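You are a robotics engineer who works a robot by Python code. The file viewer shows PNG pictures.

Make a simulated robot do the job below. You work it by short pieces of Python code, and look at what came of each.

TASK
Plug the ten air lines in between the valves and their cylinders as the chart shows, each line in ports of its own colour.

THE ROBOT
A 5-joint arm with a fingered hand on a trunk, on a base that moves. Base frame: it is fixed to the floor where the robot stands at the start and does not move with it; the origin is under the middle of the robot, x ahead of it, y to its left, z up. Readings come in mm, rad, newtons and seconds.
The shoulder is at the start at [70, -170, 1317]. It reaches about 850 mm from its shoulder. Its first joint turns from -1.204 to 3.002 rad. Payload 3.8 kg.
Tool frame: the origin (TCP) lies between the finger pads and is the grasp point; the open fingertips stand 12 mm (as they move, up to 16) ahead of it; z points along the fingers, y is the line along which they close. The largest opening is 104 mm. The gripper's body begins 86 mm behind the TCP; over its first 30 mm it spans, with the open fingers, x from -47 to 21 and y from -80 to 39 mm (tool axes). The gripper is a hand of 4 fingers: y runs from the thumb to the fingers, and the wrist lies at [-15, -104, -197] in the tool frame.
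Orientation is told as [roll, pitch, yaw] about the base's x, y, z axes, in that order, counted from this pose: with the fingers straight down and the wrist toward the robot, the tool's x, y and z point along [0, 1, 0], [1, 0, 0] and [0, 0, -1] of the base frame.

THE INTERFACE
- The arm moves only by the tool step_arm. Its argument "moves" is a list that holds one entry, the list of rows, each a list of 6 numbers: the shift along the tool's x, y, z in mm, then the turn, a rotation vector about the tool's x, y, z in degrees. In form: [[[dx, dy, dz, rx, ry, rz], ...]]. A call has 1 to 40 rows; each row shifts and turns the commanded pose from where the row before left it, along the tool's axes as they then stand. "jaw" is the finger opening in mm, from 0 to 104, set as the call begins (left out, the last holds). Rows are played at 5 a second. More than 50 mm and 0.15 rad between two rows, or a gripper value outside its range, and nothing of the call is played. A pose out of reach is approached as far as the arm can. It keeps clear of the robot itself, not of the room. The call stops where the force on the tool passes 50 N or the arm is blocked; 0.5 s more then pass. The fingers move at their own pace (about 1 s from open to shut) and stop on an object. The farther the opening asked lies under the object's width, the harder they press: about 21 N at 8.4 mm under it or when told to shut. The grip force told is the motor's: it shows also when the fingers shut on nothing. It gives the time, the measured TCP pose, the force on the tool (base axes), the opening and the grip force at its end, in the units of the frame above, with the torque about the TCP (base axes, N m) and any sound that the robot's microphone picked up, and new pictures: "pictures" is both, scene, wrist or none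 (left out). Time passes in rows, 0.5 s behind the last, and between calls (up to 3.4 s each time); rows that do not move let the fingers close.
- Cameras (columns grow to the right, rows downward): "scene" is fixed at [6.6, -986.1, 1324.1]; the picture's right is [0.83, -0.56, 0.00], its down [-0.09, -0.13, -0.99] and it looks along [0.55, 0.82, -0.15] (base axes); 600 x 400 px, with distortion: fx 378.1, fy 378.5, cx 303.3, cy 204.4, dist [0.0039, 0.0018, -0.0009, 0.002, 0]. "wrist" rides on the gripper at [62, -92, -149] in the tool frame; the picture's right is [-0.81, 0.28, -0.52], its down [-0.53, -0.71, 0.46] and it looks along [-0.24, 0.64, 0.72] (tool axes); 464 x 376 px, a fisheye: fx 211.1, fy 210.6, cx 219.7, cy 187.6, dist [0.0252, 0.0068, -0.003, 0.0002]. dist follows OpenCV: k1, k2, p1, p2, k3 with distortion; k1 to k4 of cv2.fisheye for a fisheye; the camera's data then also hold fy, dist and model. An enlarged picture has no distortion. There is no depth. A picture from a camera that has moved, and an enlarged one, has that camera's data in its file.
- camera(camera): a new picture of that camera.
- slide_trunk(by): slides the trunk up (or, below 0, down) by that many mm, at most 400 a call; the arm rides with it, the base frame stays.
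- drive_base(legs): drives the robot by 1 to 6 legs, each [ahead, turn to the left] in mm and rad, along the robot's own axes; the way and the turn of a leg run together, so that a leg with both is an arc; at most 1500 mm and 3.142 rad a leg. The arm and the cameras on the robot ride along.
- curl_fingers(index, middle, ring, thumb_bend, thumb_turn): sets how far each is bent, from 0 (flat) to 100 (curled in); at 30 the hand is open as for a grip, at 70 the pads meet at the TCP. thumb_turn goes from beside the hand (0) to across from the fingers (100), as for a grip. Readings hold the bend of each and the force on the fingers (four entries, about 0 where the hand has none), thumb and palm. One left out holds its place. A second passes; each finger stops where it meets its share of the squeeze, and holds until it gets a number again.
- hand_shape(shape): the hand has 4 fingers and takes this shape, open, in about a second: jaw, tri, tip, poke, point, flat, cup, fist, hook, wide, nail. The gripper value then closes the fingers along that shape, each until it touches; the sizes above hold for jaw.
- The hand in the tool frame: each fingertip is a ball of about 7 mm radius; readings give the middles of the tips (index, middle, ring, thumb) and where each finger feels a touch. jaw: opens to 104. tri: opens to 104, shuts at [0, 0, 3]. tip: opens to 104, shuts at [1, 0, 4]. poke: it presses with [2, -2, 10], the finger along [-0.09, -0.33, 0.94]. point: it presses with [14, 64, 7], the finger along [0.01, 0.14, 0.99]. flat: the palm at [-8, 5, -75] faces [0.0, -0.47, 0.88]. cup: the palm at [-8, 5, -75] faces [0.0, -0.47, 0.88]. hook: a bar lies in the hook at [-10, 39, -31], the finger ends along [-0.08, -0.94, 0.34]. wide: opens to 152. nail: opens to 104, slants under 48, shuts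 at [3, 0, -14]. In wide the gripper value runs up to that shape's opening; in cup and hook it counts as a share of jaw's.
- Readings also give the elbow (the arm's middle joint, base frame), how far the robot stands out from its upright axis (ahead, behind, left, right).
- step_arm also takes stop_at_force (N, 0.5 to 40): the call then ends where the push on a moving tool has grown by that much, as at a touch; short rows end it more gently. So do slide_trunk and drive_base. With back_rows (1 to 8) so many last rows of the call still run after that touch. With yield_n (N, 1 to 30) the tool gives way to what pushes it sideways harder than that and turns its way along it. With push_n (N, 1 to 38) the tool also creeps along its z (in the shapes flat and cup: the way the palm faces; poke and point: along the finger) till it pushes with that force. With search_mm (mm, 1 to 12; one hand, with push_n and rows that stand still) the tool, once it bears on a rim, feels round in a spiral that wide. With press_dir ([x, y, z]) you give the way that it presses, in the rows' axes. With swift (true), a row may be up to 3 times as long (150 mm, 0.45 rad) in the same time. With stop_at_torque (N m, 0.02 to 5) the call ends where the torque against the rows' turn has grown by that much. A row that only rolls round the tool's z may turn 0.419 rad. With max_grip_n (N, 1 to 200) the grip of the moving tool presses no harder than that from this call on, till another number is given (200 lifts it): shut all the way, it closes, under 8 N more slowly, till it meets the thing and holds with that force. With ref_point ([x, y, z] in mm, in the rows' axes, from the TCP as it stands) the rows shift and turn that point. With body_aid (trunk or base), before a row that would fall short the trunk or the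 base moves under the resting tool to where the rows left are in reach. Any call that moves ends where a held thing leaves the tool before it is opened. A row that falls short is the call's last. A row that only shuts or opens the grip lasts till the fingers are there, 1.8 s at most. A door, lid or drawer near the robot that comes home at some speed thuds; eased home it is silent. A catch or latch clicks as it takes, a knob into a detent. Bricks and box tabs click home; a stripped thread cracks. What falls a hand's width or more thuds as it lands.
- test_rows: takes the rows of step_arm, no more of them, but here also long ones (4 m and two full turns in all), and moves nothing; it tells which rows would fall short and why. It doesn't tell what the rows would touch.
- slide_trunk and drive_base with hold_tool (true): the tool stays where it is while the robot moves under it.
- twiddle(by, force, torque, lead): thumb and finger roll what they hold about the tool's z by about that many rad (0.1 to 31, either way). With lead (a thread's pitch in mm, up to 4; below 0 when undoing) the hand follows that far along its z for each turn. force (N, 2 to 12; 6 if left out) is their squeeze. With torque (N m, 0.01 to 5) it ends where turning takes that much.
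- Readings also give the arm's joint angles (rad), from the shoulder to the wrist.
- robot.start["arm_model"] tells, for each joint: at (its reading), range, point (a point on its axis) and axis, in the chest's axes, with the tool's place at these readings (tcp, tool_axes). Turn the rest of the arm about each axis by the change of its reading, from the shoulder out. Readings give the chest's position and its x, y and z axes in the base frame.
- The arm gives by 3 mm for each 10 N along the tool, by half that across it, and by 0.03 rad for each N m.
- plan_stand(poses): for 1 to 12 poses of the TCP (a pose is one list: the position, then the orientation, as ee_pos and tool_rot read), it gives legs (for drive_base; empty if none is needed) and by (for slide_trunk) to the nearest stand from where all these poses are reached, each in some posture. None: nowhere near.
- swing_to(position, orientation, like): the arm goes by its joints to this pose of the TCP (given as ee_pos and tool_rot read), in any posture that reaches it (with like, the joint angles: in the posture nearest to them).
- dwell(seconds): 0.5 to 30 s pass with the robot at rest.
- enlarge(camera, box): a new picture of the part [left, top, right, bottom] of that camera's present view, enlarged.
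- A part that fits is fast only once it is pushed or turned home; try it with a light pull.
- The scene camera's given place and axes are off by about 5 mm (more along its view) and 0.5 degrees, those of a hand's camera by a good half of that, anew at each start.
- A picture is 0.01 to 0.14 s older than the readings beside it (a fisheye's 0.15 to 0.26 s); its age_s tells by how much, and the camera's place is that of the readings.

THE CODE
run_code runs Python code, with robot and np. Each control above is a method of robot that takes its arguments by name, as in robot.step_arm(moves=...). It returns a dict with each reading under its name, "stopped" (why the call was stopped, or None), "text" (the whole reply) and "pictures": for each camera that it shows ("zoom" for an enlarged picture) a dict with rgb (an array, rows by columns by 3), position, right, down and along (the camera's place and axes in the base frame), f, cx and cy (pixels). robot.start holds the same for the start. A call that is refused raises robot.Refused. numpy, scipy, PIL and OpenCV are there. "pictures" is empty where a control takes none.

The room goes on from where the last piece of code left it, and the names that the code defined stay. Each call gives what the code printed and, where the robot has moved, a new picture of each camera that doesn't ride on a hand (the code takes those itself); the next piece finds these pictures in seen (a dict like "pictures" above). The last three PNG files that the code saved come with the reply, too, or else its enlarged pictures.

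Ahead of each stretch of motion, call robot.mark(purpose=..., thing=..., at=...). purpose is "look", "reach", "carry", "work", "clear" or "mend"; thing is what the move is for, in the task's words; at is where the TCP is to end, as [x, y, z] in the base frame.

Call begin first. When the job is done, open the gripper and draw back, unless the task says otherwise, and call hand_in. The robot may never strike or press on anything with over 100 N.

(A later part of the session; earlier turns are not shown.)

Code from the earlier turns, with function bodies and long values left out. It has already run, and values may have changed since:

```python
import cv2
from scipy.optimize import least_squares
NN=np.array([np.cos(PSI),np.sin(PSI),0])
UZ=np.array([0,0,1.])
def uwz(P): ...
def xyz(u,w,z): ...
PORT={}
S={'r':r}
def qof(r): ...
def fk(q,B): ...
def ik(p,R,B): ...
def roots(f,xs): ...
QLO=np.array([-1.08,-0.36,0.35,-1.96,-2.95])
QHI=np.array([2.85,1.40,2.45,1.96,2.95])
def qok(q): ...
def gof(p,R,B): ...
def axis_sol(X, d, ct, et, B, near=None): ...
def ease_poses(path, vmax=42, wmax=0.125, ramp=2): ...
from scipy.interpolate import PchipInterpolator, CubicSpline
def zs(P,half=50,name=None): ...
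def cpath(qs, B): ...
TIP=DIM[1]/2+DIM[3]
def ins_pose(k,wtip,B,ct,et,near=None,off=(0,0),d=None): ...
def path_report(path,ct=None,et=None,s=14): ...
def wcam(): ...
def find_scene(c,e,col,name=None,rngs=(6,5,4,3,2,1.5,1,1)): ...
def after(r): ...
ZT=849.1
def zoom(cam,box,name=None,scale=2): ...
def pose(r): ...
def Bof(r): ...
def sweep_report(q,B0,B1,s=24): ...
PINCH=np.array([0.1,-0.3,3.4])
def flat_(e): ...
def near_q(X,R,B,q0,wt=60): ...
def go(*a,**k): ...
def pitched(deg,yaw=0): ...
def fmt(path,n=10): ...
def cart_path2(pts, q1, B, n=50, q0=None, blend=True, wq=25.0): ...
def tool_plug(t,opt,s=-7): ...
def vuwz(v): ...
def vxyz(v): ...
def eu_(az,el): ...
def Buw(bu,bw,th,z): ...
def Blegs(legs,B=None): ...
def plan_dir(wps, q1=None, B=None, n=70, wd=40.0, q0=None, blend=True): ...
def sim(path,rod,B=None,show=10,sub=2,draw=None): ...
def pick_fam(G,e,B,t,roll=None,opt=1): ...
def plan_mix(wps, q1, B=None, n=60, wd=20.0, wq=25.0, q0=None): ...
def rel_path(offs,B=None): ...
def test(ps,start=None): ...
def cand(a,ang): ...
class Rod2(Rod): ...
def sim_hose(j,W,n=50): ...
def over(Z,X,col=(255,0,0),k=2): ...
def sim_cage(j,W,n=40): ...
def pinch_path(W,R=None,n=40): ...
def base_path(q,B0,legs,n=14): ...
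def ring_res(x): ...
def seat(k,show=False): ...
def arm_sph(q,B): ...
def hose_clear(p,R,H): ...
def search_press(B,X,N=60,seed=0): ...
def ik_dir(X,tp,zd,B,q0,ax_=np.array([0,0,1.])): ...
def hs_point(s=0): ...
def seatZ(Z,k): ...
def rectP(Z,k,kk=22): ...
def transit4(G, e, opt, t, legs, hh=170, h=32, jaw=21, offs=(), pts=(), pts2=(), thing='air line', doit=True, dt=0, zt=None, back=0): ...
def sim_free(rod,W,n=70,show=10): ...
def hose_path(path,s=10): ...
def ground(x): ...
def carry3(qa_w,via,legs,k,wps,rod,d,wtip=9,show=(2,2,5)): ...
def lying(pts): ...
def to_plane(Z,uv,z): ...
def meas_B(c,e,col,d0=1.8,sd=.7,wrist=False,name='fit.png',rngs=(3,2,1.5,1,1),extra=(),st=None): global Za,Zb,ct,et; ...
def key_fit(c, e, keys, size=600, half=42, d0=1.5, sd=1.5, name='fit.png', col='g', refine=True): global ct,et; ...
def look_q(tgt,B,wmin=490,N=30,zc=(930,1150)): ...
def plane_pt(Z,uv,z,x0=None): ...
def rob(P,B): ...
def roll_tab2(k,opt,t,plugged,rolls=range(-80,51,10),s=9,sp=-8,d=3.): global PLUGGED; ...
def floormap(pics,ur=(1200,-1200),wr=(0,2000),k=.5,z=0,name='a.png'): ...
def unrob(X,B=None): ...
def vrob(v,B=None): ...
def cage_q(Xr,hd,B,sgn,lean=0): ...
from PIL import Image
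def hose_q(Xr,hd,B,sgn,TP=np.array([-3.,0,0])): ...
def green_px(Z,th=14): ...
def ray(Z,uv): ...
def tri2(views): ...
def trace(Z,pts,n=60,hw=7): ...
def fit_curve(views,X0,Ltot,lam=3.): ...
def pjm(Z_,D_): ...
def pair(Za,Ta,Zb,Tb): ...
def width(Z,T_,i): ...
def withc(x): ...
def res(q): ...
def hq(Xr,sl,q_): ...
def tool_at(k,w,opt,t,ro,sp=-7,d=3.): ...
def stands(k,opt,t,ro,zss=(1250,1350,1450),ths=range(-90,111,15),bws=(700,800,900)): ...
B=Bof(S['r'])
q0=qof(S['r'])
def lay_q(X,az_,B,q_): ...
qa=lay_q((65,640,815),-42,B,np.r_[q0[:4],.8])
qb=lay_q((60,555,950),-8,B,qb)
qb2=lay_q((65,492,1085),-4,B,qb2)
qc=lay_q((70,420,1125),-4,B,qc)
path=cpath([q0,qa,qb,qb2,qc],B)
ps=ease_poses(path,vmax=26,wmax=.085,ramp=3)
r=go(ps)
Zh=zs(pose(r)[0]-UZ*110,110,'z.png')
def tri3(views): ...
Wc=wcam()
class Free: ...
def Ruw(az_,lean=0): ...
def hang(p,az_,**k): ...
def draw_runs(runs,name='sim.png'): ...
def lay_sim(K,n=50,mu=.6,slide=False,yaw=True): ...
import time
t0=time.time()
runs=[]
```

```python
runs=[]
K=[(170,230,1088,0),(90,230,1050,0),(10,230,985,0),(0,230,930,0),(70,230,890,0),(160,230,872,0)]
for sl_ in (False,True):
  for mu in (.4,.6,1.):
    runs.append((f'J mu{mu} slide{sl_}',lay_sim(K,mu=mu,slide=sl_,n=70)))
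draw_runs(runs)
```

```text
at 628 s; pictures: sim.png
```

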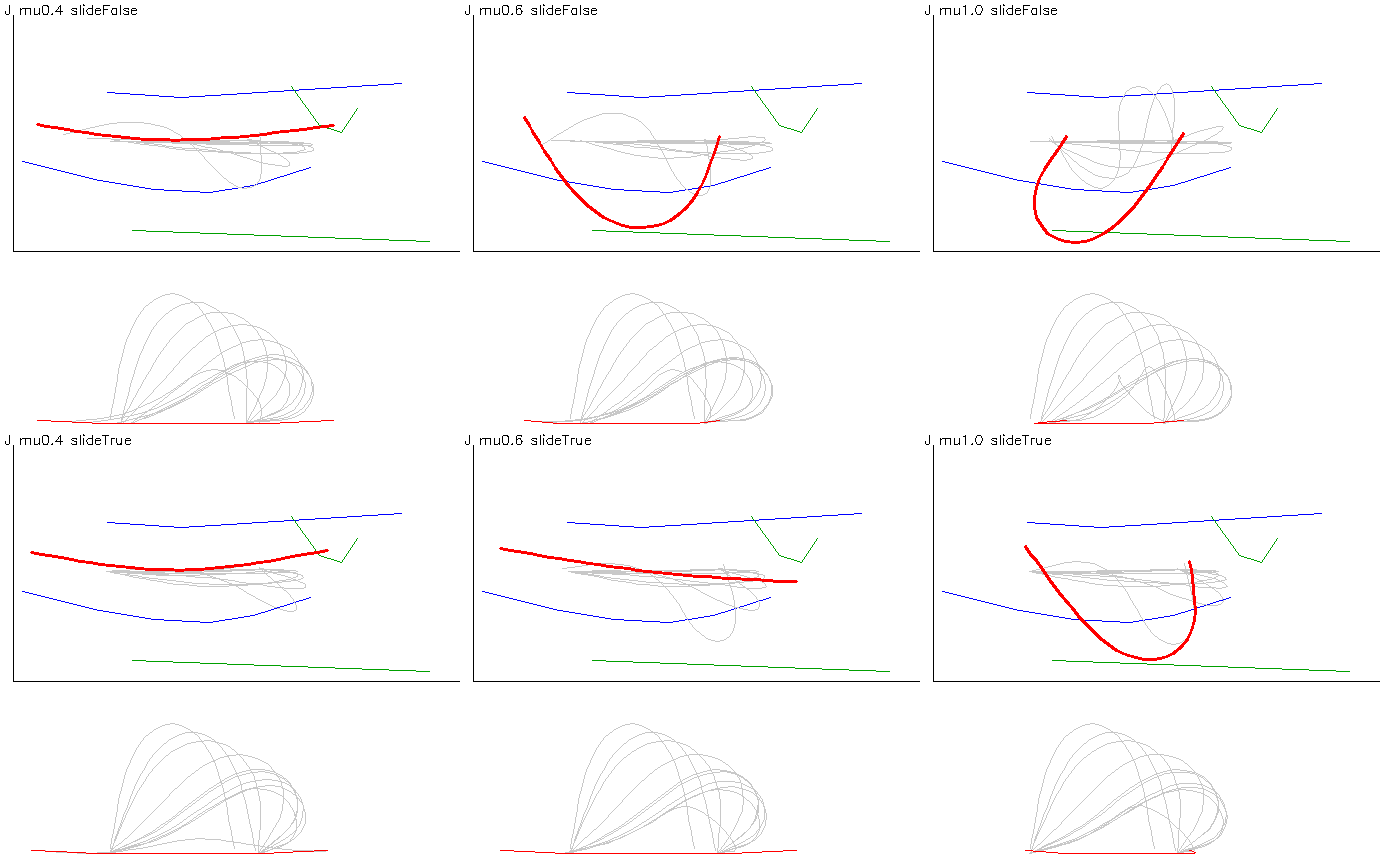

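```python
runs=[]
K=[(240,225,1088,0),(320,225,1050,0),(400,225,985,0),(405,228,925,0),(320,235,880,0),(200,240,870,0),(80,245,868,0)]
for sl_ in (False,True):
  for mu in (.4,.6,1.):
    runs.append((f'J mu{mu} slide{sl_}',lay_sim(K,mu=mu,slide=sl_,n=90)))
draw_runs(runs)
```

```text
Traceback (most recent call last):
  File "code447", line 5, in <module>
    runs.append((f'J mu{mu} slide{sl_}',lay_sim(K,mu=mu,slide=sl_,n=90)))
                                        ~~~~~~~^^^^^^^^^^^^^^^^^^^^^^^^
  File "code445", line 18, in lay_sim
    k_=g_(s_); f.step(k_[:3]+[0,.7*np.sin(i),0],Ruw(k_[3]),slide=slide,yaw=yaw,it=24)
               ~~~~~~^^^^^^^^^^^^^^^^^^^^^^^^^^^^^^^^^^^^^^^^^^^^^^^^^^^^^^^^^^^^^^^^
  File "code444", line 29, in step
    l_=Lc[jj]; cons=[]
       ~~^^^^
IndexError: index 31 is out of bounds for axis 0 with size 31
at 628 s; pictures: none, as the robot has not moved
```

```python
runs=[]
for sl_ in (False,True):
  for mu in (.4,.6,1.):
    try: runs.append((f'J mu{mu} slide{sl_}',lay_sim(K,mu=mu,slide=sl_,n=90)))
    except IndexError: print('ran out',mu,sl_)
draw_runs(runs)
```

```text
ran out 0.6 True
ran out 1.0 True
at 628 s; pictures: sim.png
```

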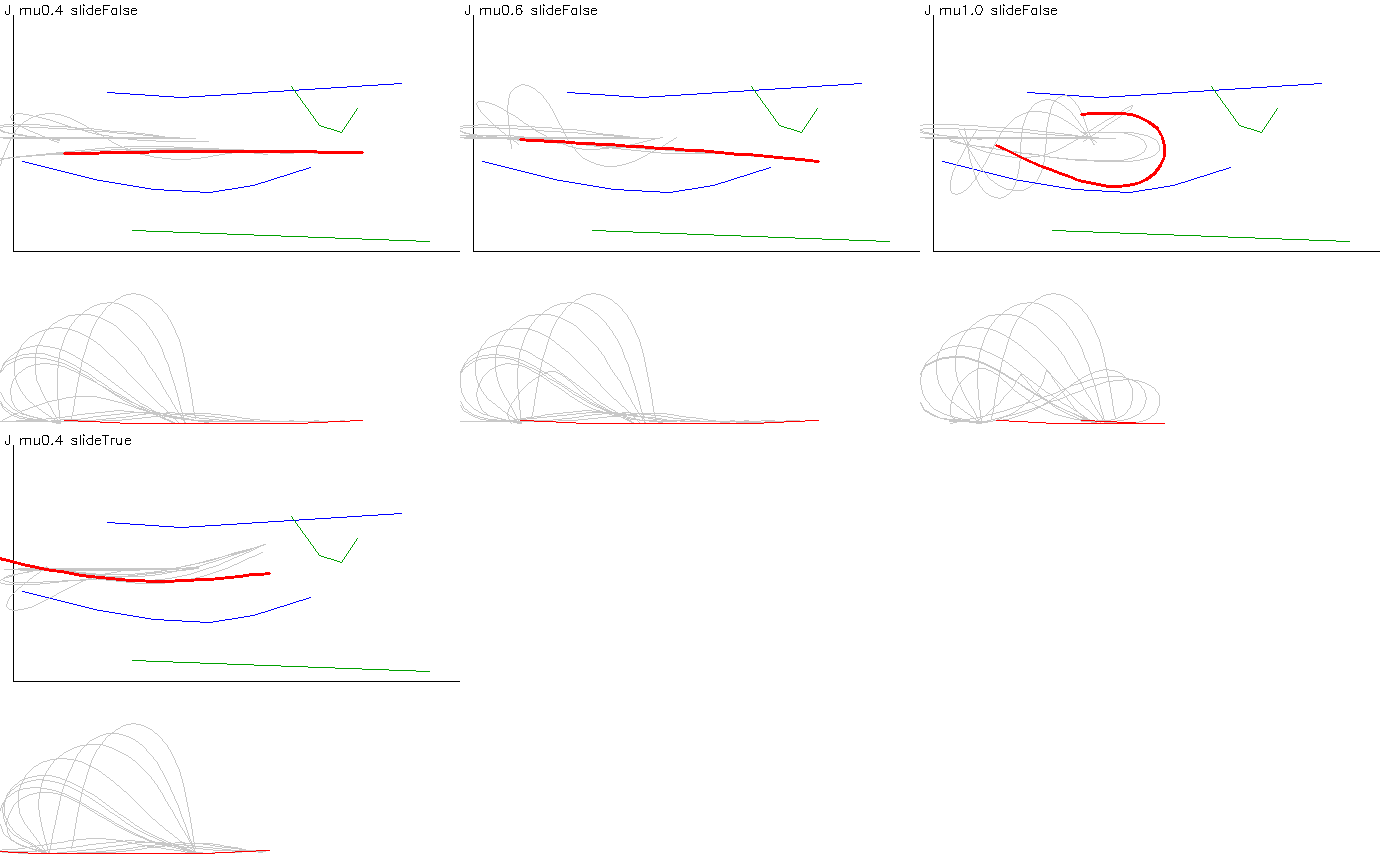

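```python
runs=[]
K=[(270,205,1088,0),(190,205,1050,0),(120,208,985,0),(105,213,920,0),(115,218,868,0)]
for sl_ in (False,True):
  for mu in (.4,.6,1.):
    try: runs.append((f'J mu{mu} slide{sl_}',lay_sim(K,mu=mu,slide=sl_,n=60)))
    except IndexError: print('ran out',mu,sl_)
draw_runs(runs)
```

```text
ran out 0.4 True
ran out 0.6 True
ran out 1.0 True
at 628 s; pictures: sim.png
```

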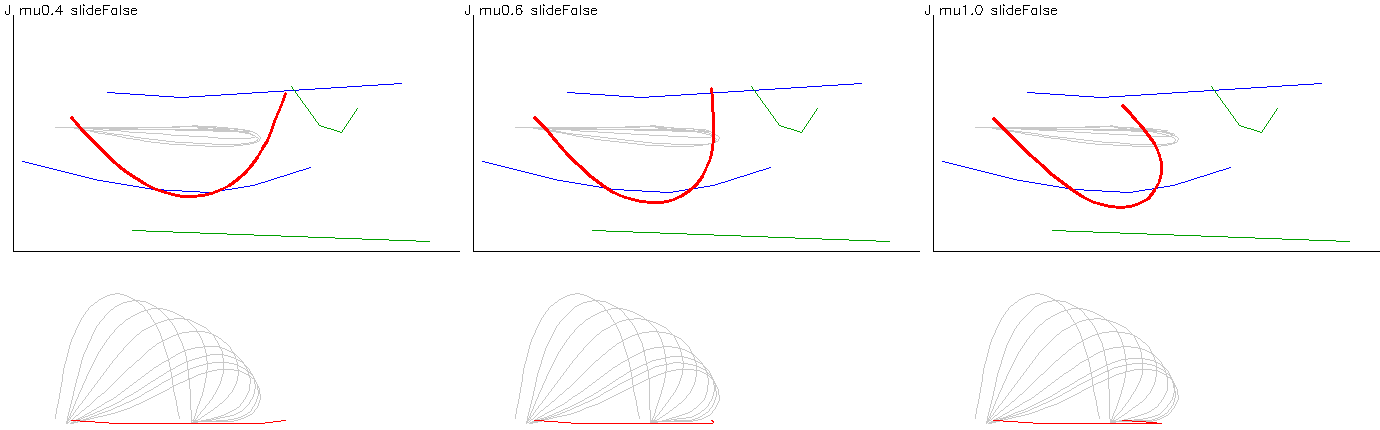

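```python
def lay_q(X,az_,B,q_,wz=25,pr=True):
    h=vxyz(eu_(az_,0)); hi=QHI.copy(); lo=QLO.copy(); lo[1]=-.14; lo[3]=-1.9
    def res(q): p,R=fk(q,B); return np.r_[p-xyz(*X),(R[:,0]@UZ)*60,(R[:,0]-h)*60,(R[:,2]+UZ)*wz]
    q=least_squares(res,np.clip(q_,lo+.02,hi-.02),bounds=(lo,hi)).x; p,R=fk(q,B)
    if pr: print('  ',np.round(uwz(p)),'x',np.round(vuwz(R[:,0]),2),'z',np.round(vuwz(R[:,2]),2),q)
    return q
K=[(220,222,1088,-3),(140,225,1050,-3),(62,230,985,-3),(52,232,930,-3),(105,229,890,-3),(160,226,870,-3)]
q0=qof(S['r'])
for legs in ([(200,.25)],[(200,.33)],[(230,.42)]):
    B1=Blegs(legs); print(legs,np.round(uwz(np.r_[B1[:2],0])),np.degrees(B1[2]),'tcp',np.round(uwz(fk(q0,B1)[0]))); q_=q0
    for k_ in K: q_=lay_q(k_[:3],k_[3],B1,q_)
```

```text
[(200, 0.25)] [220. 834.   0.] 23.612010386617815 tcp [ 260.  213. 1125.]
   [ 218.  221. 1087.] x [0.99 0.1  0.09] z [ 0.1  -0.11 -0.99] [ 0.65  0.08  2.02 -1.9   0.21]
   [ 140.  225. 1050.] x [ 1.   -0.06 -0.01] z [-0.01 -0.08 -1.  ] [ 0.54  0.25  2.04 -1.9   0.31]
   [ 63. 230. 985.] x [ 0.99 -0.13 -0.03] z [-0.07 -0.31 -0.95] [ 0.14  0.5   2.14 -1.42  0.58]
   [ 53. 232. 930.] x [ 0.99 -0.11 -0.02] z [-0.06 -0.29 -0.95] [ 0.04  0.51  2.03 -1.24  0.61]
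   [105. 229. 890.] x [ 1.   -0.08 -0.02] z [-0.02 -0.1  -0.99] [ 0.19  0.31  1.87 -1.38  0.43]
   [160. 226. 870.] x [ 1.   -0.03  0.02] z [ 0.02  0.07 -1.  ] [ 0.32  0.17  1.71 -1.48  0.33]
[(200, 0.33)] [228. 836.   0.] 28.1956727476644 tcp [ 317.  220. 1125.]
   [ 219.  221. 1087.] x [1.   0.05 0.05] z [ 0.06 -0.16 -0.98] [ 0.59  0.21  2.1  -1.9   0.31]
   [ 141.  225. 1050.] x [ 0.99 -0.12 -0.03] z [-0.05 -0.17 -0.98] [ 0.43  0.4   2.15 -1.85  0.46]
   [ 62. 230. 985.] x [ 0.99 -0.1  -0.01] z [-0.05 -0.41 -0.91] [-0.07  0.77  2.19 -1.25  0.9 ]
   [ 52. 232. 930.] x [ 1.   -0.09 -0.01] z [-0.04 -0.35 -0.93] [-0.12  0.73  2.07 -1.12  0.89]
   [105. 229. 890.] x [ 1.   -0.09 -0.02] z [-0.03 -0.19 -0.98] [ 0.05  0.46  1.94 -1.27  0.62]
   [160. 226. 870.] x [ 1.   -0.06 -0.  ] z [-0.   -0.02 -1.  ] [ 0.21  0.29  1.8  -1.41  0.47]
[(230, 0.42)] [244. 810.   0.] 33.35229290384181 tcp [ 389.  205. 1125.]
   [ 220.  221. 1087.] x [ 1.   -0.    0.02] z [ 0.02 -0.28 -0.96] [ 0.42  0.4   2.33 -1.9   0.49]
   [ 141.  225. 1050.] x [ 0.99 -0.12 -0.02] z [-0.07 -0.39 -0.92] [ 0.09  0.72  2.39 -1.66  0.84]
   [ 63. 230. 984.] x [ 0.99 -0.1  -0.02] z [-0.05 -0.38 -0.92] [-0.52  1.4   2.29 -1.22  1.68]
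   [ 52. 232. 930.] x [ 1.   -0.03  0.01] z [-0.   -0.3  -0.95] [-0.58  1.32  2.15 -0.99  1.62]
   [105. 229. 890.] x [ 1.   -0.08 -0.01] z [-0.03 -0.25 -0.97] [-0.22  0.73  2.08 -1.18  0.97]
   [160. 226. 870.] x [ 1.   -0.07 -0.01] z [-0.02 -0.12 -0.99] [-0.02  0.48  1.99 -1.33  0.71]
at 628 s; pictures: none, as the robot has not moved
```

```python
r=after(robot.drive_base(legs=[[190.,.21]])); assert r['stopped'] is None
B=Bof(S['r']); q0=qof(S['r']); qs=[q0]
for k_ in K[:4]: qs.append(lay_q(k_[:3],k_[3],B,qs[-1]))
ps=ease_poses(cpath(qs,B),vmax=18,wmax=.07,ramp=2); print(len(ps),test(ps)[:40])
r=go(ps); print(r['stopped'],r['finger forces'])
Image.fromarray(robot.camera(camera='wrist')['pictures']['wrist']['rgb']).resize((928,752)).save('w.png')
Zh=zs(xyz(120,230,920),100,'z.png')
```

```text
t 629.9 stop: None uwz [ 233.9   222.39 1125.23] F(u,w,z) [-0.45  1.36 -0.2 ] w 0.1 gf 14.2 q [ 0.76 -0.01  1.96 -1.9   0.03] zs 1285.3 {}
   B [5.647, 55.394, 0.377, 1283.424]
   [ 218.  221. 1087.] x [0.99 0.11 0.1 ] z [ 0.11 -0.05 -0.99] [ 0.71  0.03  1.91 -1.9   0.19]
   [ 140.  225. 1050.] x [ 1.   -0.04  0.01] z [ 0.01 -0.03 -1.  ] [ 0.61  0.19  1.94 -1.9   0.26]
   [ 63. 230. 985.] x [ 0.99 -0.13 -0.04] z [-0.07 -0.24 -0.97] [ 0.26  0.39  2.05 -1.5   0.45]
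   [ 53. 232. 930.] x [ 0.99 -0.12 -0.03] z [-0.06 -0.24 -0.97] [ 0.15  0.41  1.97 -1.3   0.49]
19 every row is in reach
fingertips at the 
t 635.9 stop: None uwz [ 53.49 230.56 929.98] F(u,w,z) [-0.43  0.65 -0.6 ] w 0.1 gf 14.0 q [ 0.15  0.41  1.97 -1.3   0.49] zs 1285.9 {}
   err(u,w,z) [ 0.86 -1.49  0.2 ] deg [ 0.12  0.1  -0.01] 19 rows
None [0.0, 0.0, 0.0, 0.0, 0.1, 0.0]
at 636 s; pictures: scene, w.png, z.png
```

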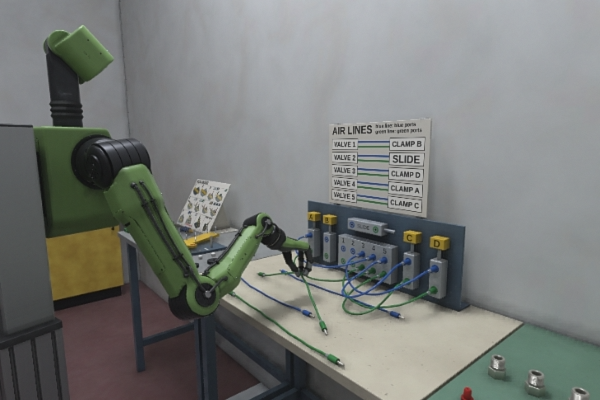

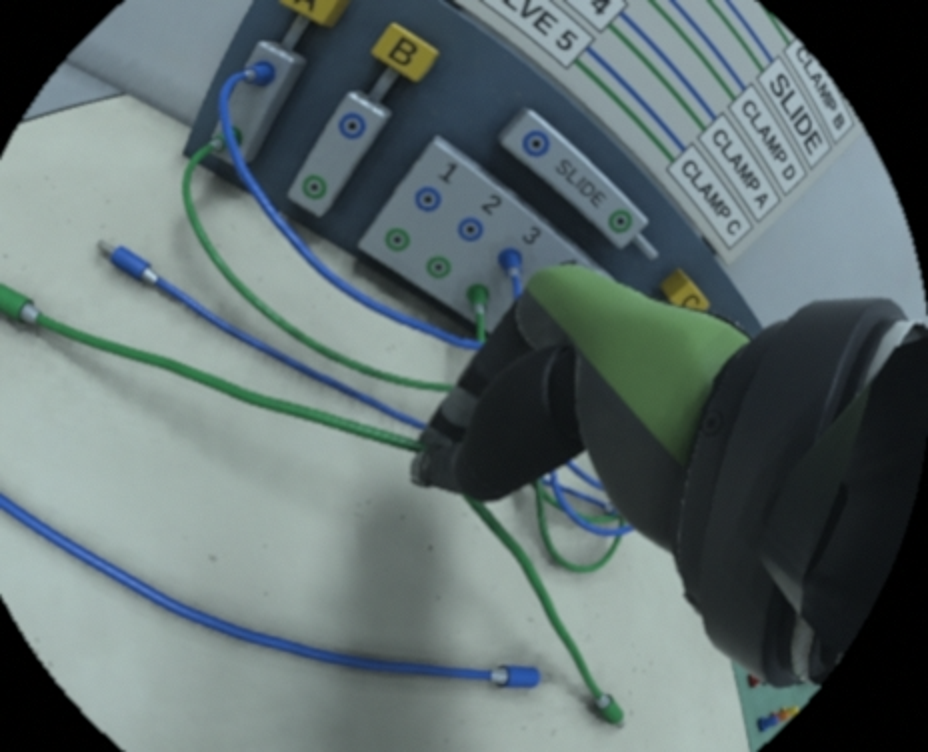

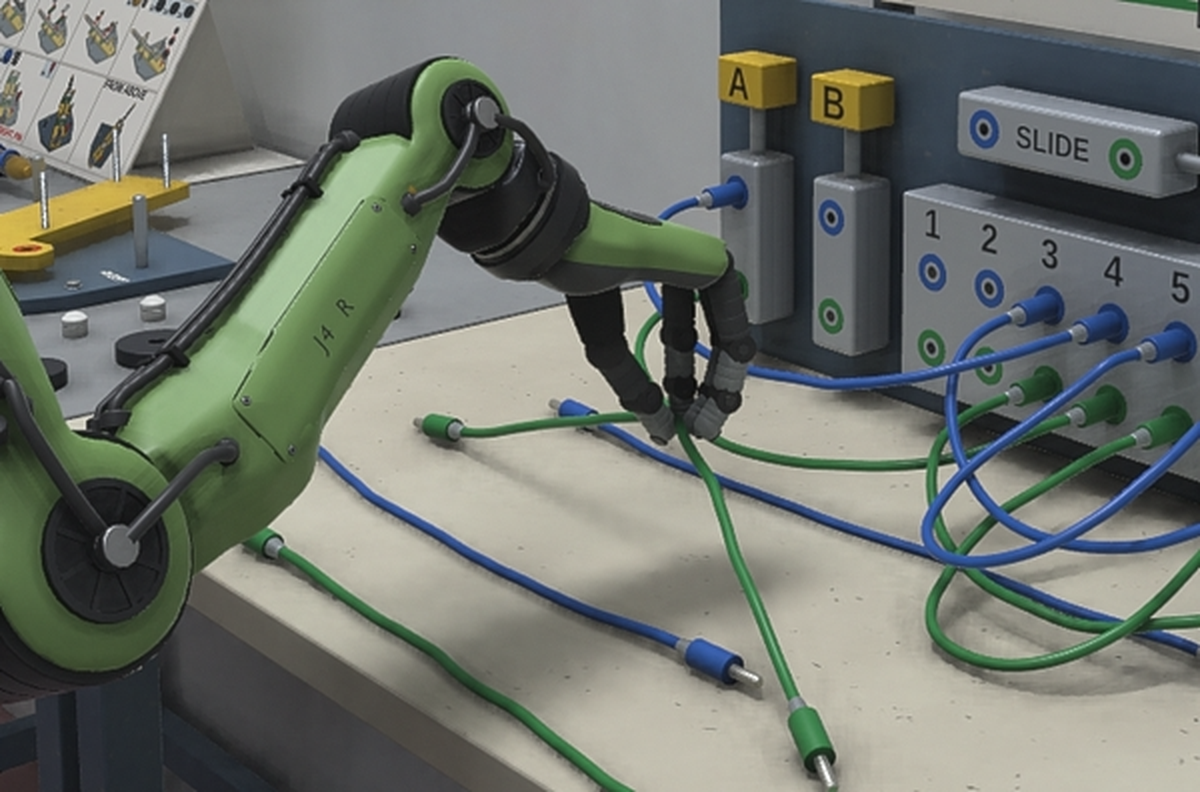

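```python
for nm,uv in (('l',(438,427)),('ltip',(415,423)),('r',(812,738)),('rtip',(830,788))): print(nm,np.round(uwz(plane_pt(Zh,np.array(uv)/2,856,xyz(100,250,856)[:2]))))
stands('2g',1,18,-38,zss=(1285,),ths=range(45,101,5),bws=(720,750,780))
for Bx in ((243,750,72,1285),(300,750,65,1285),(180,760,78,1285),(390,750,62,1285)):
    B_=Buw(*Bx); print(Bx)
    for u_,w_ in ((290,238),(330,238),(370,238)):
        o=[]
        for a_ in (-15,0):
            f_=pick_fam(xyz(u_,w_,857),vxyz(eu_(a_,0)),B_,18); o.append(f'az{a_}: '+(f'yaw {f_[0][0]:.0f} q {np.round(f_[0][1],1).tolist()}' if f_ else '-'))
        print('   ',u_,w_,' | '.join(o))
```

```text
l [289. 225. 856.]
ltip [305. 231. 856.]
r [-151.  325.  856.]
rtip [-188.  349.  856.]
2g A 18 -38 wrist [234.  99. 978.] z [-0.59 -0.31 -0.75]
   1285 720 55:u479(1.1,1.0,-1.5,2.4) 55:u554(1.1,0.7,-1.2,2.4) 60:u362(1.1,1.2,-1.7,2.4) 65:u283(1.0,1.3,-1.9,2.4)
   1285 750 60:u435(1.1,0.9,-1.5,2.3) 65:u322(1.1,1.1,-1.7,2.4) 70:u244(1.0,1.1,-1.8,2.4) 75:u177(1.0,1.1,-1.9,2.4)
   1285 780 70:u294(1.1,0.9,-1.6,2.3) 75:u217(1.0,0.9,-1.8,2.3) 80:u152(1.0,0.9,-1.8,2.3) 85:u96(1.0,0.8,-1.8,2.3) 90:u48(1.0,0.7,-1.8,2.3) 95:u9(1.0,0.5,-1.8,2.3)
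(243, 750, 72, 1285)
    290 238 az-15: yaw -6 q [-1.0, 1.2, 2.2, -1.3, 2.6] | az0: yaw -21 q [-1.0, 1.2, 2.2, -1.3, 2.6]
    330 238 az-15: yaw 0 q [-0.8, 1.1, 2.2, -1.3, 2.3] | az0: yaw -15 q [-0.8, 1.1, 2.2, -1.3, 2.3]
    370 238 az-15: yaw 1 q [-0.6, 0.9, 2.2, -1.4, 2.1] | az0: yaw 5 q [-0.8, 1.2, 2.2, -1.0, 2.1]
(300, 750, 65, 1285)
    290 238 az-15: yaw -14 q [-0.9, 1.2, 2.2, -1.4, 2.6] | az0: yaw -29 q [-0.9, 1.2, 2.2, -1.4, 2.6]
    330 238 az-15: - | az0: -
    370 238 az-15: - | az0: -
(180, 760, 78, 1285)
    290 238 az-15: - | az0: yaw -10 q [-1.0, 1.4, 2.2, -1.2, 2.8]
    330 238 az-15: yaw 16 q [-0.9, 1.3, 2.1, -1.1, 2.5] | az0: -
    370 238 az-15: yaw -7 q [-0.4, 0.8, 2.1, -1.6, 2.1] | az0: yaw 19 q [-0.8, 1.3, 2.0, -0.8, 2.2]
(390, 750, 62, 1285)
    290 238 az-15: - | az0: -
    330 238 az-15: yaw -18 q [-1.1, 1.3, 2.2, -1.3, 2.8] | az0: yaw -33 q [-1.1, 1.3, 2.2, -1.3, 2.8]
    370 238 az-15: yaw -16 q [-0.8, 1.1, 2.2, -1.4, 2.4] | az0: yaw -31 q [-0.8, 1.1, 2.2, -1.4, 2.4]
at 636 s; pictures: none, as the robot has not moved
```

```python
B=Bof(S['r']); qs=[qof(S['r'])]
for k_ in ((85,246,915,-9),(110,259,893,-11),(114,261,869,-12)): qs.append(lay_q(k_[:3],k_[3],B,qs[-1]))
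ps=ease_poses(cpath(qs,B),vmax=16,wmax=.07,ramp=2); print(len(ps),test(ps)[:40])
r=go(ps); print(r['stopped'],r['finger forces'])
Zh=zs(xyz(120,260,900),100,'z.png')
```

```text
[ 85. 246. 915.] x [ 0.99 -0.17 -0.01] z [-0.01 -0.04 -1.  ] [ 0.25  0.3   1.91 -1.54  0.45]
   [110. 259. 893.] x [ 0.98 -0.17  0.01] z [ 0.03  0.07 -1.  ] [ 0.28  0.23  1.84 -1.6   0.44]
   [114. 261. 869.] x [ 0.98 -0.19  0.02] z [ 0.04  0.11 -0.99] [ 0.27  0.21  1.78 -1.56  0.46]
9 every row is in reach
fingertips at the 
t 638.3 stop: None uwz [113.33 262.77 868.81] F(u,w,z) [ 0.49 -0.15  0.1 ] w 0.1 gf 13.8 q [ 0.27  0.21  1.78 -1.57  0.46] zs 1285.9 {}
   err(u,w,z) [-0.31  1.8  -0.24] deg [ 0.03 -0.14  0.08] 9 rows
None [0.0, 0.0, 0.1, 0.1, 0.0, 0.1]
at 638 s; pictures: scene, z.png
```

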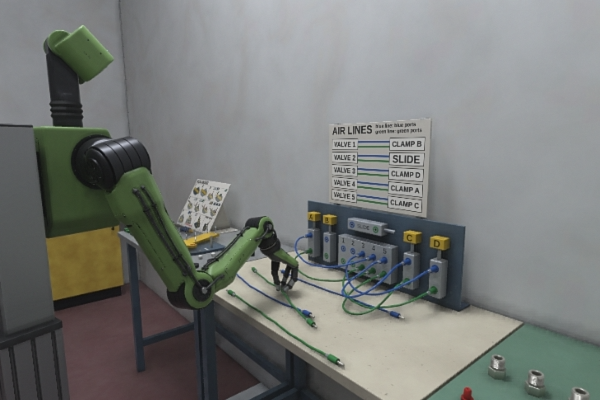

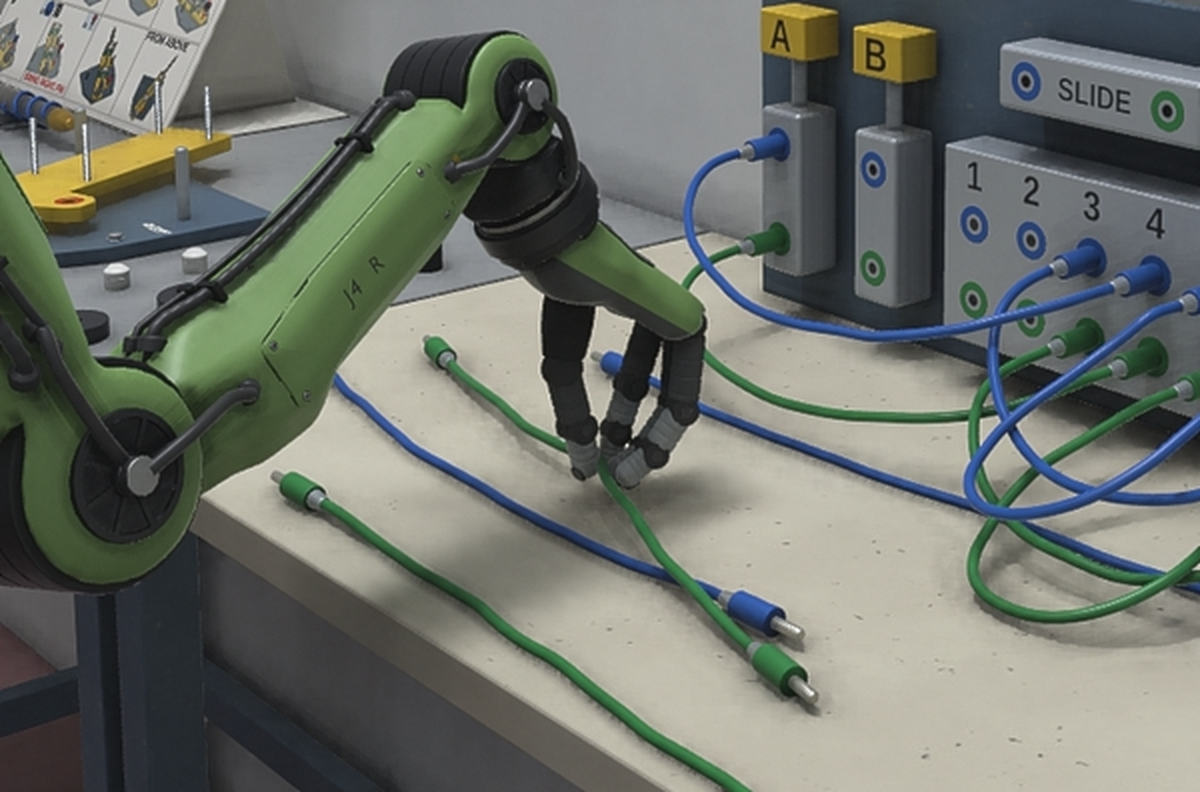

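```python
c0=plane_pt(Zh,np.array((436,349))/2,856,xyz(340,220,856)[:2]); print(uwz(c0))
c,e,Z=find_scene(c0,vxyz(eu_(-12,0)),'g',name='f.png'); print(uwz(c),vuwz(e))
cr=plane_pt(Zh,np.array((778,667))/2,856,xyz(-100,320,856)[:2]); print(uwz(cr))
G=c-6*e
def scan(k,opt,t,ro,G,e,fs,ts,zss,B0=None):
    B0=Bof(S['r']) if B0 is None else B0; p_,R_=tool_at(k,-12,opt,t,ro)
    for zz in zss:
      for tn in ts:
        def Bf(f): B_=Blegs([(f,tn)],B0); B_[3]=zz; return B_
        for f in roots(lambda f:gof(p_,R_,Bf(f)),fs):
            q=ik(p_,R_,Bf(f))[0]
            if not qok(q): continue
            pf=pick_fam(G,e,Bf(f),t,opt=opt)
            print(zz,'leg',round(f),round(tn,2),'base',np.round(uwz(np.r_[Bf(f)[:2],0])[:2]),round(np.degrees(Bf(f)[2])),'ins',np.round(q,2),'pick',(round(pf[0][0]),np.round(pf[0][1],2)) if pf else None)
scan('2g',1,18,-38,G,e,np.arange(-100,301,25.),np.arange(.7,1.21,.07),(1284,))
```

```text
[354.98 213.98 856.  ]
  fit c [616.17 256.15 856.03] uwz [347.95 215.47 856.03] e(u,w,z) [0.957, -0.291, -0.013] n [57] med 0.09 sd [0.44 0.93 0.32 0.24 0.3 ]
[347.95 215.47 856.03] [ 0.96 -0.29 -0.01]
[-112.91  335.65  856.  ]
1284 leg 173 0.7 base [314. 705.] 62 ins [-0.34  1.04  1.33 -1.88  2.4 ] pick None
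1284 leg 133 0.77 base [294. 741.] 66 ins [-0.27  1.04  1.16 -1.81  2.37] pick (5, array([-0.79,  1.13,  2.18, -1.19,  2.28]))
1284 leg 98 0.84 base [276. 770.] 70 ins [-0.2   1.05  0.99 -1.72  2.34] pick None
1284 leg 70 0.91 base [260. 793.] 74 ins [-0.15  1.05  0.81 -1.63  2.32] pick None
1284 leg 48 0.98 base [247. 810.] 78 ins [-0.09  1.05  0.62 -1.53  2.3 ] pick None
at 638 s; pictures: f.png
```

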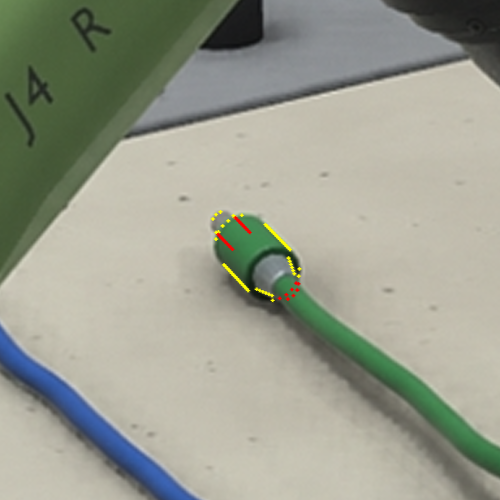

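```python
def pick_ls(G,e,B,t=18,opt=1,q_=None,wt=(1/5,1/2.5,1/3)):
    e=flat_(e); best=None
    def ang(R):
        b=R@np.array([opt*1.,0,0]); tt=np.degrees(np.arctan2(b[2],-R[2,2])); d_=R@tool_plug(tt,opt)[1]; y=np.degrees(np.arctan2(np.cross(e,d_)[2],e@d_)); return np.array([y,tt-t,np.degrees(np.arcsin(R[2,1]))])
    def res(q): p,R=fk(q,B); return np.r_[(p+R@PINCH-G),ang(R)*wt]
    for q0 in ([q_] if q_ is not None else [[-.7,1.,2.1,-1.3,2.2],[.3,.1,1.7,-1.5,.3],[0,.5,2,-1.5,1.3],[.3,.1,1.7,-1.5,-1.],[0,.6,1.8,-1.3,-2.]]):
        lo=QLO+.03; lo[1]=-.13; s_=least_squares(res,np.clip(q0,lo+.01,QHI-.04),bounds=(lo,QHI-.03))
        if best is None or s_.cost<best.cost: best=s_
    return best.x,ang(fk(best.x,B)[1])+[0,t,0],best.cost
def ins_ls(k,B,opt,t,w=-12):
    a,b=tool_plug(t,opt,-7); a=a+3*np.array([-b[2]*np.sign(b[0]),0,abs(b[0])]); x=axis_sol(xyz(PORT[k][0],w,PORT[k][1]),NN,a+b*TIP,b,B); return [(round(np.degrees(y[0])),np.round(y[1],2).tolist()) for y in x]
for f,tn in ((150,.74),(133,.77),(115,.8),(98,.84),(110,.9),(80,.88),(130,.85)):
    B_=Blegs([(f,tn)]); q,a_,c_=pick_ls(G,e,B_); print(f,tn,np.round(q,2),np.round(a_,1),round(c_,2),'|',ins_ls('2g',B_,1,18),ins_ls('2g',B_,1,24))
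```

```text
150 0.74 [-0.72  1.01  2.22 -1.3   2.18] [-0.  17.7 -0.8] 0.04 | [(-38, [-0.3, 1.04, 1.24, -1.84, 2.38])] [(-38, [-0.39, 1.06, 1.31, -1.81, 2.5])]
133 0.77 [-0.73  1.05  2.19 -1.28  2.24] [ 0.1 18.2  0.4] 0.01 | [(-38, [-0.27, 1.04, 1.16, -1.81, 2.37])] [(-38, [-0.36, 1.06, 1.23, -1.78, 2.49]), (78, [-0.84, 1.19, 0.43, 1.16, -2.1])]
115 0.8 [-0.75  1.09  2.15 -1.25  2.3 ] [ 0.4 18.7  1.5] 0.16 | [(-38, [-0.23, 1.04, 1.08, -1.77, 2.35])] [(-38, [-0.32, 1.06, 1.16, -1.74, 2.47])]
98 0.84 [-0.81  1.19  2.11 -1.2   2.44] [ 1.6 19.3  2.2] 0.45 | [(-38, [-0.2, 1.05, 0.99, -1.72, 2.34])] [(-38, [-0.3, 1.06, 1.07, -1.7, 2.46])]
110 0.9 [-1.02  1.37  2.14 -1.25  2.77] [-1.5 18.5  2.5] 0.41 | [(-44, [-0.3, 1.04, 0.93, -1.73, 2.38])] [(-44, [-0.4, 1.05, 1.02, -1.71, 2.5])]
80 0.88 [-0.95  1.37  2.07 -1.11  2.67] [ 3.8 19.9  1.8] 0.76 | [(-38, [-0.17, 1.05, 0.88, -1.67, 2.32])] [(-38, [-0.27, 1.06, 0.97, -1.66, 2.44])]
130 0.85 [-0.99  1.34  2.18 -1.22  2.68] [ 0.1 18.1  0.1] 0.0 | [(-44, [-0.34, 1.05, 1.05, -1.79, 2.4])] [(-44, [-0.43, 1.06, 1.13, -1.76, 2.52])]
at 638 s; pictures: none, as the robot has not moved
```

```python
legs=[(138.,.78)]; B0=Bof(S['r']); B1=Blegs(legs); qp,a_,c_=pick_ls(G+UZ,e,B1); print(qp,a_,ins_ls('2g',B1,1,18))
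qH=near_q(G+150*UZ,fk(qp,B1)[1],B1,qp); print(qH,uwz(fk(qH,B0)[0])); 
qr=rel_path([(0,0,22),(-2,3,50)]); path=cpath(qr,B0); path2=cart_path2([xyz(80,280,985)],qH,B0,q0=qr[-1],blend=False); fmt(path2,6); path_report(path2,s=100); print(cart_path2.Q.min(0),cart_path2.Q.max(0)); sweep_report(qH,B0,B1,s=100)
robot.mark(purpose='clear',thing='recovered green air line',at=[float(x) for x in path[-1][0]])
r=go([pose(S['r'])]*2+ease_poses(path,vmax=22,ramp=1),jaw=26,max_grip_n=200); print(r['stopped'])
Zh=zs(xyz(120,260,900),100,'z.png')
```

```text
[-0.78  1.1   2.2  -1.27  2.32] [ 0.04 18.05  0.1 ] [(-40, [-0.3, 1.05, 1.16, -1.82, 2.38])]
[-0.34  1.04  2.45 -1.96  0.61] [-137.18  432.11  986.37]
    [[113, 264, 933], [87, 276, 981], [55, 294, 988], [18, 318, 991], [-23, 348, 993], [-69, 384, 994], [-119, 425, 994], [-126, 430, 994]]
min clr wall 181 table 70 plugs 99
[-0.34  0.23  1.89 -1.96  0.44] [ 0.33  1.04  2.45 -1.73  0.61]
sweep clr [148. 136.  99.] from [-137.  432.  986.] to [337. 197. 986.]
t 640.5 stop: None uwz [109.81 265.59 918.81] F(u,w,z) [-0.33  0.64 -0.3 ] w 26.4 gf 0.0 q [ 0.33  0.23  1.89 -1.73  0.45] zs 1285.9 {}
   err(u,w,z) [-1.33 -0.16 -0.02] deg [-0.03  0.14 -0.09] 6 rows
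None
at 641 s; pictures: scene, z.png
```

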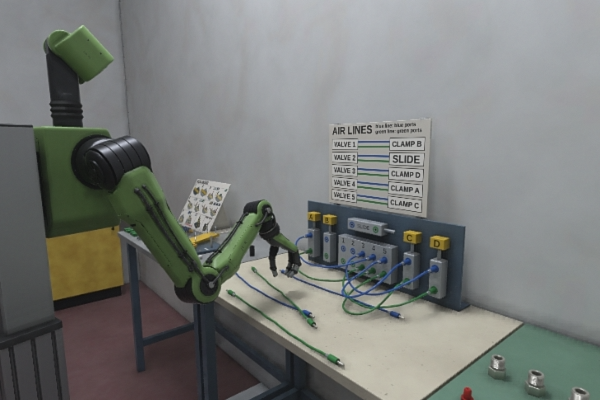

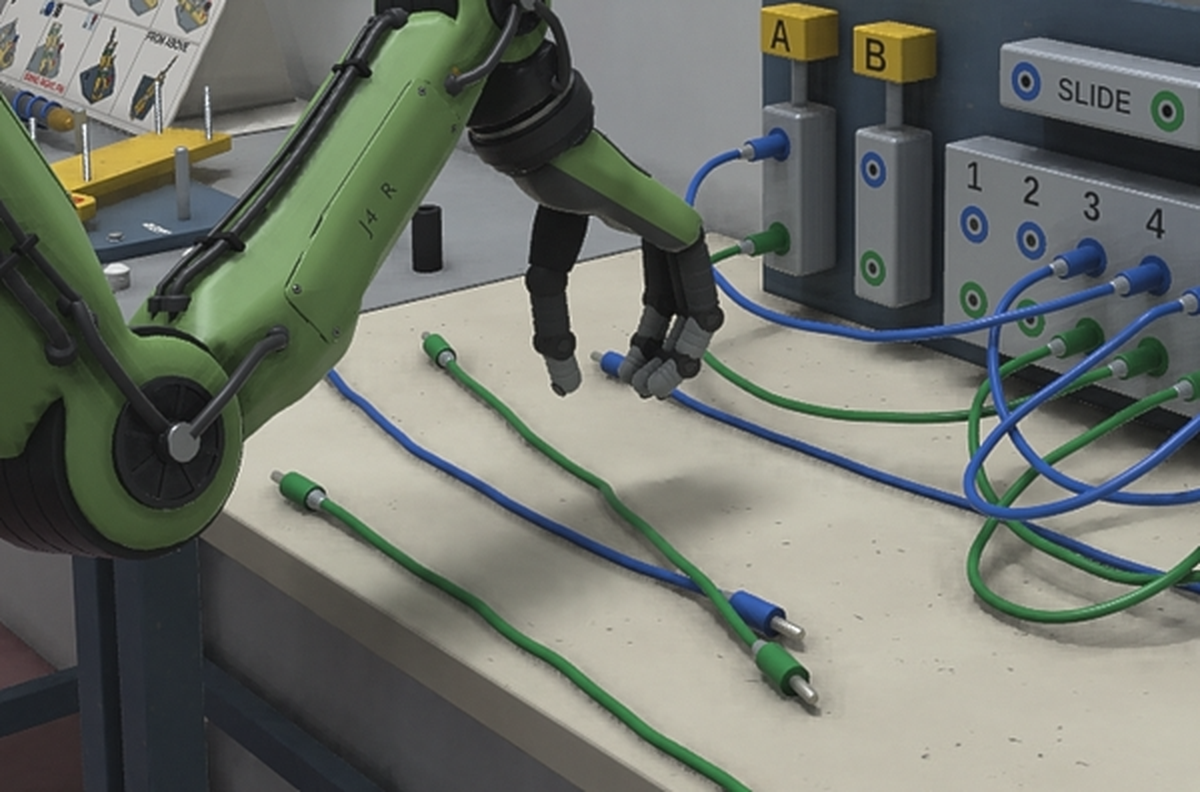

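```python
def ideal(t,opt,sp=-7,d=3.):
    a,b=tool_plug(t,opt,sp); return a+d*np.array([-b[2]*np.sign(b[0]),0,abs(b[0])]),b
ct,et=ideal(18,1)
rod9=lying([(348,215),(230,240),(114,262),(0,297),(-113,336)])
x=ins_pose('2g',9,B1,ct,et,d=pitched(0)); print(np.degrees(x[0]),x[1])
wps=[(335,218,880,-17,3),(270,215,925,-25,5),(180,190,970,-45,5),(100,120,985,-70,0),(58,62,960,-86,-5)]
plan_mix(wps,x[1],B1,n=40,q0=qp); pc=[fk(q,B1) for q in plan_dir.Q]; ro=sim(pc,rod9,B1,show=10); hose_path(pc); print(np.round(ro.x[::3]).astype(int).tolist())
```

```text
-42.09641375177946 [-0.37  1.04  1.25 -1.89  2.42]
   [349, 215, 854] az,el -16 0 M(y,z) [8, 3] far ([-116, 337, 856], 160) q [-0.78, 1.1, 2.2, -1.27, 2.32] elbow z 1152
   [321, 218, 893] az,el -21 -5 M(y,z) [1, 20] far ([-137, 341, 856], 160) q [-0.83, 1.2, 2.34, -1.57, 2.37] elbow z 1177
   [278, 215, 920] az,el -31 -10 M(y,z) [-7, 24] far ([-167, 344, 856], 167) q [-0.85, 1.22, 2.4, -1.85, 2.42] elbow z 1184
   [238, 209, 941] az,el -35 -10 M(y,z) [-18, 22] far ([-185, 344, 856], -179) q [-1.05, 1.4, 2.42, -1.96, 2.67] elbow z 1229
   [199, 195, 956] az,el 111 -77 M(y,z) [-46, 54] far ([-143, 314, 862], 149) q [-0.94, 1.4, 2.34, -1.96, 0.93] elbow z 1225
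   [162, 175, 965] az,el 149 -56 M(y,z) [-44, 57] far ([-120, 292, 864], 139) q [-0.97, 1.4, 2.23, -1.96, 0.54] elbow z 1226
   [135, 126, 941] az,el -53 3 M(y,z) [-29, -21] far ([-117, 305, 856], -133) q [-1.08, 1.36, 2.04, -1.96, 2.95] elbow z 1223
   [99, 95, 955] az,el -56 4 M(y,z) [-37, -8] far ([-152, 342, 856], -156) q [-1.08, 1.36, 1.89, -1.96, 2.95] elbow z 1224
   [68, 75, 967] az,el -59 1 M(y,z) [-36, -6] far ([-171, 372, 856], -174) q [-1.08, 1.36, 1.77, -1.96, 2.86] elbow z 1224
   [52, 51, 945] az,el -78 -4 M(y,z) [-28, 6] far ([-177, 383, 856], 173) q [-0.64, 1.17, 1.5, -1.96, 2.42] elbow z 1158
   [46, 40, 907] az,el -89 0 M(y,z) [52, -58] far ([-179, 385, 856], 162) q [-0.37, 1.04, 1.25, -1.89, 2.42] elbow z 1113
   max M [70. 58.] hose-arm 72
[[378, 206, 854], [339, 205, 897], [282, 195, 926], [212, 203, 921], [147, 184, 940], [143, 92, 946], [98, 57, 965], [64, 27, 949]]
min clr wall 19 table 2 plugs 13 tip w min 9 z min 854
   hand-hose {'4bAb': (-30, 26, 109, 38)}
[[46, 40, 907], [46, 98, 918], [45, 148, 936], [37, 202, 932], [20, 250, 915], [-6, 291, 893], [-43, 325, 873], [-89, 352, 861], [-139, 372, 856], [-191, 389, 856]]
at 641 s; pictures: none, as the robot has not moved
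```

```python
def key_ls(w,B,qr,q2min=-.12,m=.06,ctet=None):
    c_,e_=ctet or (ct,et); hi=QHI-m; hi[3]=.2; lo=QLO+m; lo[1]=q2min; X=xyz(*w[:3]); d=vxyz(eu_(*w[3:5]))
    def res(q): p2,R2=fk(q,B); return np.r_[(p2+R2@c_-X),45*(R2@e_-d),3*(q-qr)]
    q=least_squares(res,np.clip(qr,lo+.01,hi-.01),bounds=(lo,hi)).x; p2,R2=fk(q,B); return q,np.linalg.norm(p2+R2@c_-X),np.degrees(np.arccos(np.clip((R2@e_)@d,-1,1)))
def search(k,opt,t,ro,G,e,keys,ths,bws,zss,tp=20,top=14,q0p=None):
    p_,R_=tool_at(k,-12,opt,t,ro); out=[]; ce=ideal(tp,opt)
    for zz in zss:
        for bw in bws:
            for th in ths:
                for bu in roots(lambda u:gof(p_,R_,Buw(u,bw,th,zz)),np.arange(-700,1001,50.)):
                    B_=Buw(bu,bw,th,zz); q=ik(p_,R_,B_)[0]
                    if not(qok(q) and q[2]>.5 and q[1]>-.12): continue
                    if min(np.hypot(bu-a_,bw-385) for a_ in (428,500,-434,-500))<355: continue
                    qq=q; er=[]
                    for w in keys[::-1]: qq,d_,a_=key_ls(w,B_,qq,ctet=ce); er.append(d_+a_)
                    qp_,an,c_=pick_ls(G,e,B_,tp,opt,q_=qq); out.append((sum(x*x for x in er)/50+c_,zz,bw,th,round(bu),np.round(q,2),np.round(er),np.round(an),np.round(qp_,2)))
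    out.sort(key=lambda x:x[0])
    for o in out[:top]: print(round(o[0],1),*o[1:])
keys=[(270,215,925,-25,0),(180,190,965,-45,0),(100,120,985,-70,0),(58,62,960,-86,-5)]
for ro_ in (-30,-38):
    print('roll',ro_); search('2g',1,24,ro_,G,e,keys,range(35,91,5),(710,750,790,830,870),(1220,1285,1350,1420),top=10)
```

```text
roll -30
3.6 1350 790 75 261 [-0.15  0.96  0.69 -1.39  2.49] [0. 9. 6. 8.] [-0. 19. -1.] [-0.71  0.98  1.85 -1.03  2.33]
5.7 1350 750 70 265 [-0.26  0.95  1.01 -1.58  2.54] [ 4. 13.  5.  5.] [ 1. 19. -4.] [-0.62  0.84  1.95 -1.1   2.1 ]
6.7 1350 790 80 181 [-0.1   0.95  0.7  -1.5   2.5 ] [ 0. 18.  0.  0.] [ 0. 20. -0.] [-0.54  0.87  1.81 -1.15  2.22]
7.7 1420 710 80 203 [-0.29  0.81  0.86 -1.55  2.69] [4. 7. 4. 0.] [  3.  17. -10.] [-0.57  0.66  1.76 -1.02  2.07]
13.6 1420 710 85 127 [-0.2   0.79  0.82 -1.63  2.69] [15. 14.  0.  0.] [ 3. 18. -9.] [-0.44  0.62  1.7  -1.1   2.05]
14.9 1350 790 85 120 [-0.04  0.94  0.63 -1.54  2.5 ] [11. 25.  4.  0.] [-0. 20.  1.] [-0.44  0.83  1.75 -1.21  2.2 ]
16.2 1350 750 65 363 [-0.3   0.98  0.91 -1.39  2.52] [ 0.  0. 19. 19.] [-3. 17. -5.] [-0.85  1.03  1.96 -0.97  2.32]
16.5 1350 750 75 189 [-0.21  0.93  1.02 -1.69  2.55] [17. 22.  0.  0.] [ 2. 19. -4.] [-0.48  0.75  1.9  -1.2   2.02]
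25.5 1350 710 70 225 [-0.32  0.92  1.24 -1.78  2.59] [20. 27.  1.  0.] [ 4. 19. -7.] [-0.53  0.69  2.01 -1.19  1.92]
30.6 1350 750 80 123 [-0.14  0.91  0.97 -1.75  2.55] [25. 29.  3.  0.] [ 2. 19. -4.] [-0.36  0.7   1.84 -1.27  2.  ]
roll -38
12.6 1420 710 90 177 [-0.27  0.78  0.59 -1.52  2.71] [ 9. 16.  7.  5.] [-2. 16. -8.] [-0.67  0.73  1.76 -1.1   2.36]
35.8 1350 750 80 213 [-0.3   0.93  0.88 -1.65  2.58] [16. 35. 15.  5.] [-1. 19. -3.] [-0.69  0.9   1.94 -1.18  2.33]
42.5 1350 750 75 305 [-0.37  0.95  0.83 -1.5   2.59] [ 0. 21. 35. 18.] [-4. 17. -4.] [-0.9   1.05  1.97 -1.07  2.52]
53.2 1350 750 85 142 [-0.23  0.91  0.84 -1.72  2.57] [27. 43. 10.  0.] [ 0. 19. -2.] [-0.55  0.83  1.88 -1.26  2.27]
59.7 1350 710 75 242 [-0.41  0.92  1.13 -1.77  2.63] [22. 44. 20.  7.] [ 0. 18. -6.] [-0.7   0.83  2.04 -1.2   2.2 ]
73.5 1350 710 80 169 [-0.34  0.9   1.11 -1.86  2.62] [31. 51.  7.  0.] [ 2. 18. -6.] [-0.55  0.74  1.99 -1.28  2.13]
90.9 1350 710 85 103 [-0.26  0.88  1.06 -1.92  2.61] [38. 54.  9.  0.] [ 2. 19. -5.] [-0.43  0.7   1.92 -1.35  2.1 ]
96.7 1285 790 70 313 [-0.28  1.07  0.9  -1.54  2.44] [ 0. 39. 54. 17.] [-5. 20.  3.] [-0.99  1.37  2.08 -1.19  2.77]
106.3 1350 710 90 42 [-0.18  0.87  0.96 -1.94  2.6 ] [44. 56. 13.  0.] [ 2. 19. -5.] [-0.33  0.68  1.83 -1.39  2.11]
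106.6 1285 790 75 229 [-0.23  1.05  0.94 -1.68  2.44] [19. 55. 42.  8.] [ 2. 22.  3.] [-0.79  1.2   2.04 -1.17  2.51]
at 641 s; pictures: none, as the robot has not moved
```

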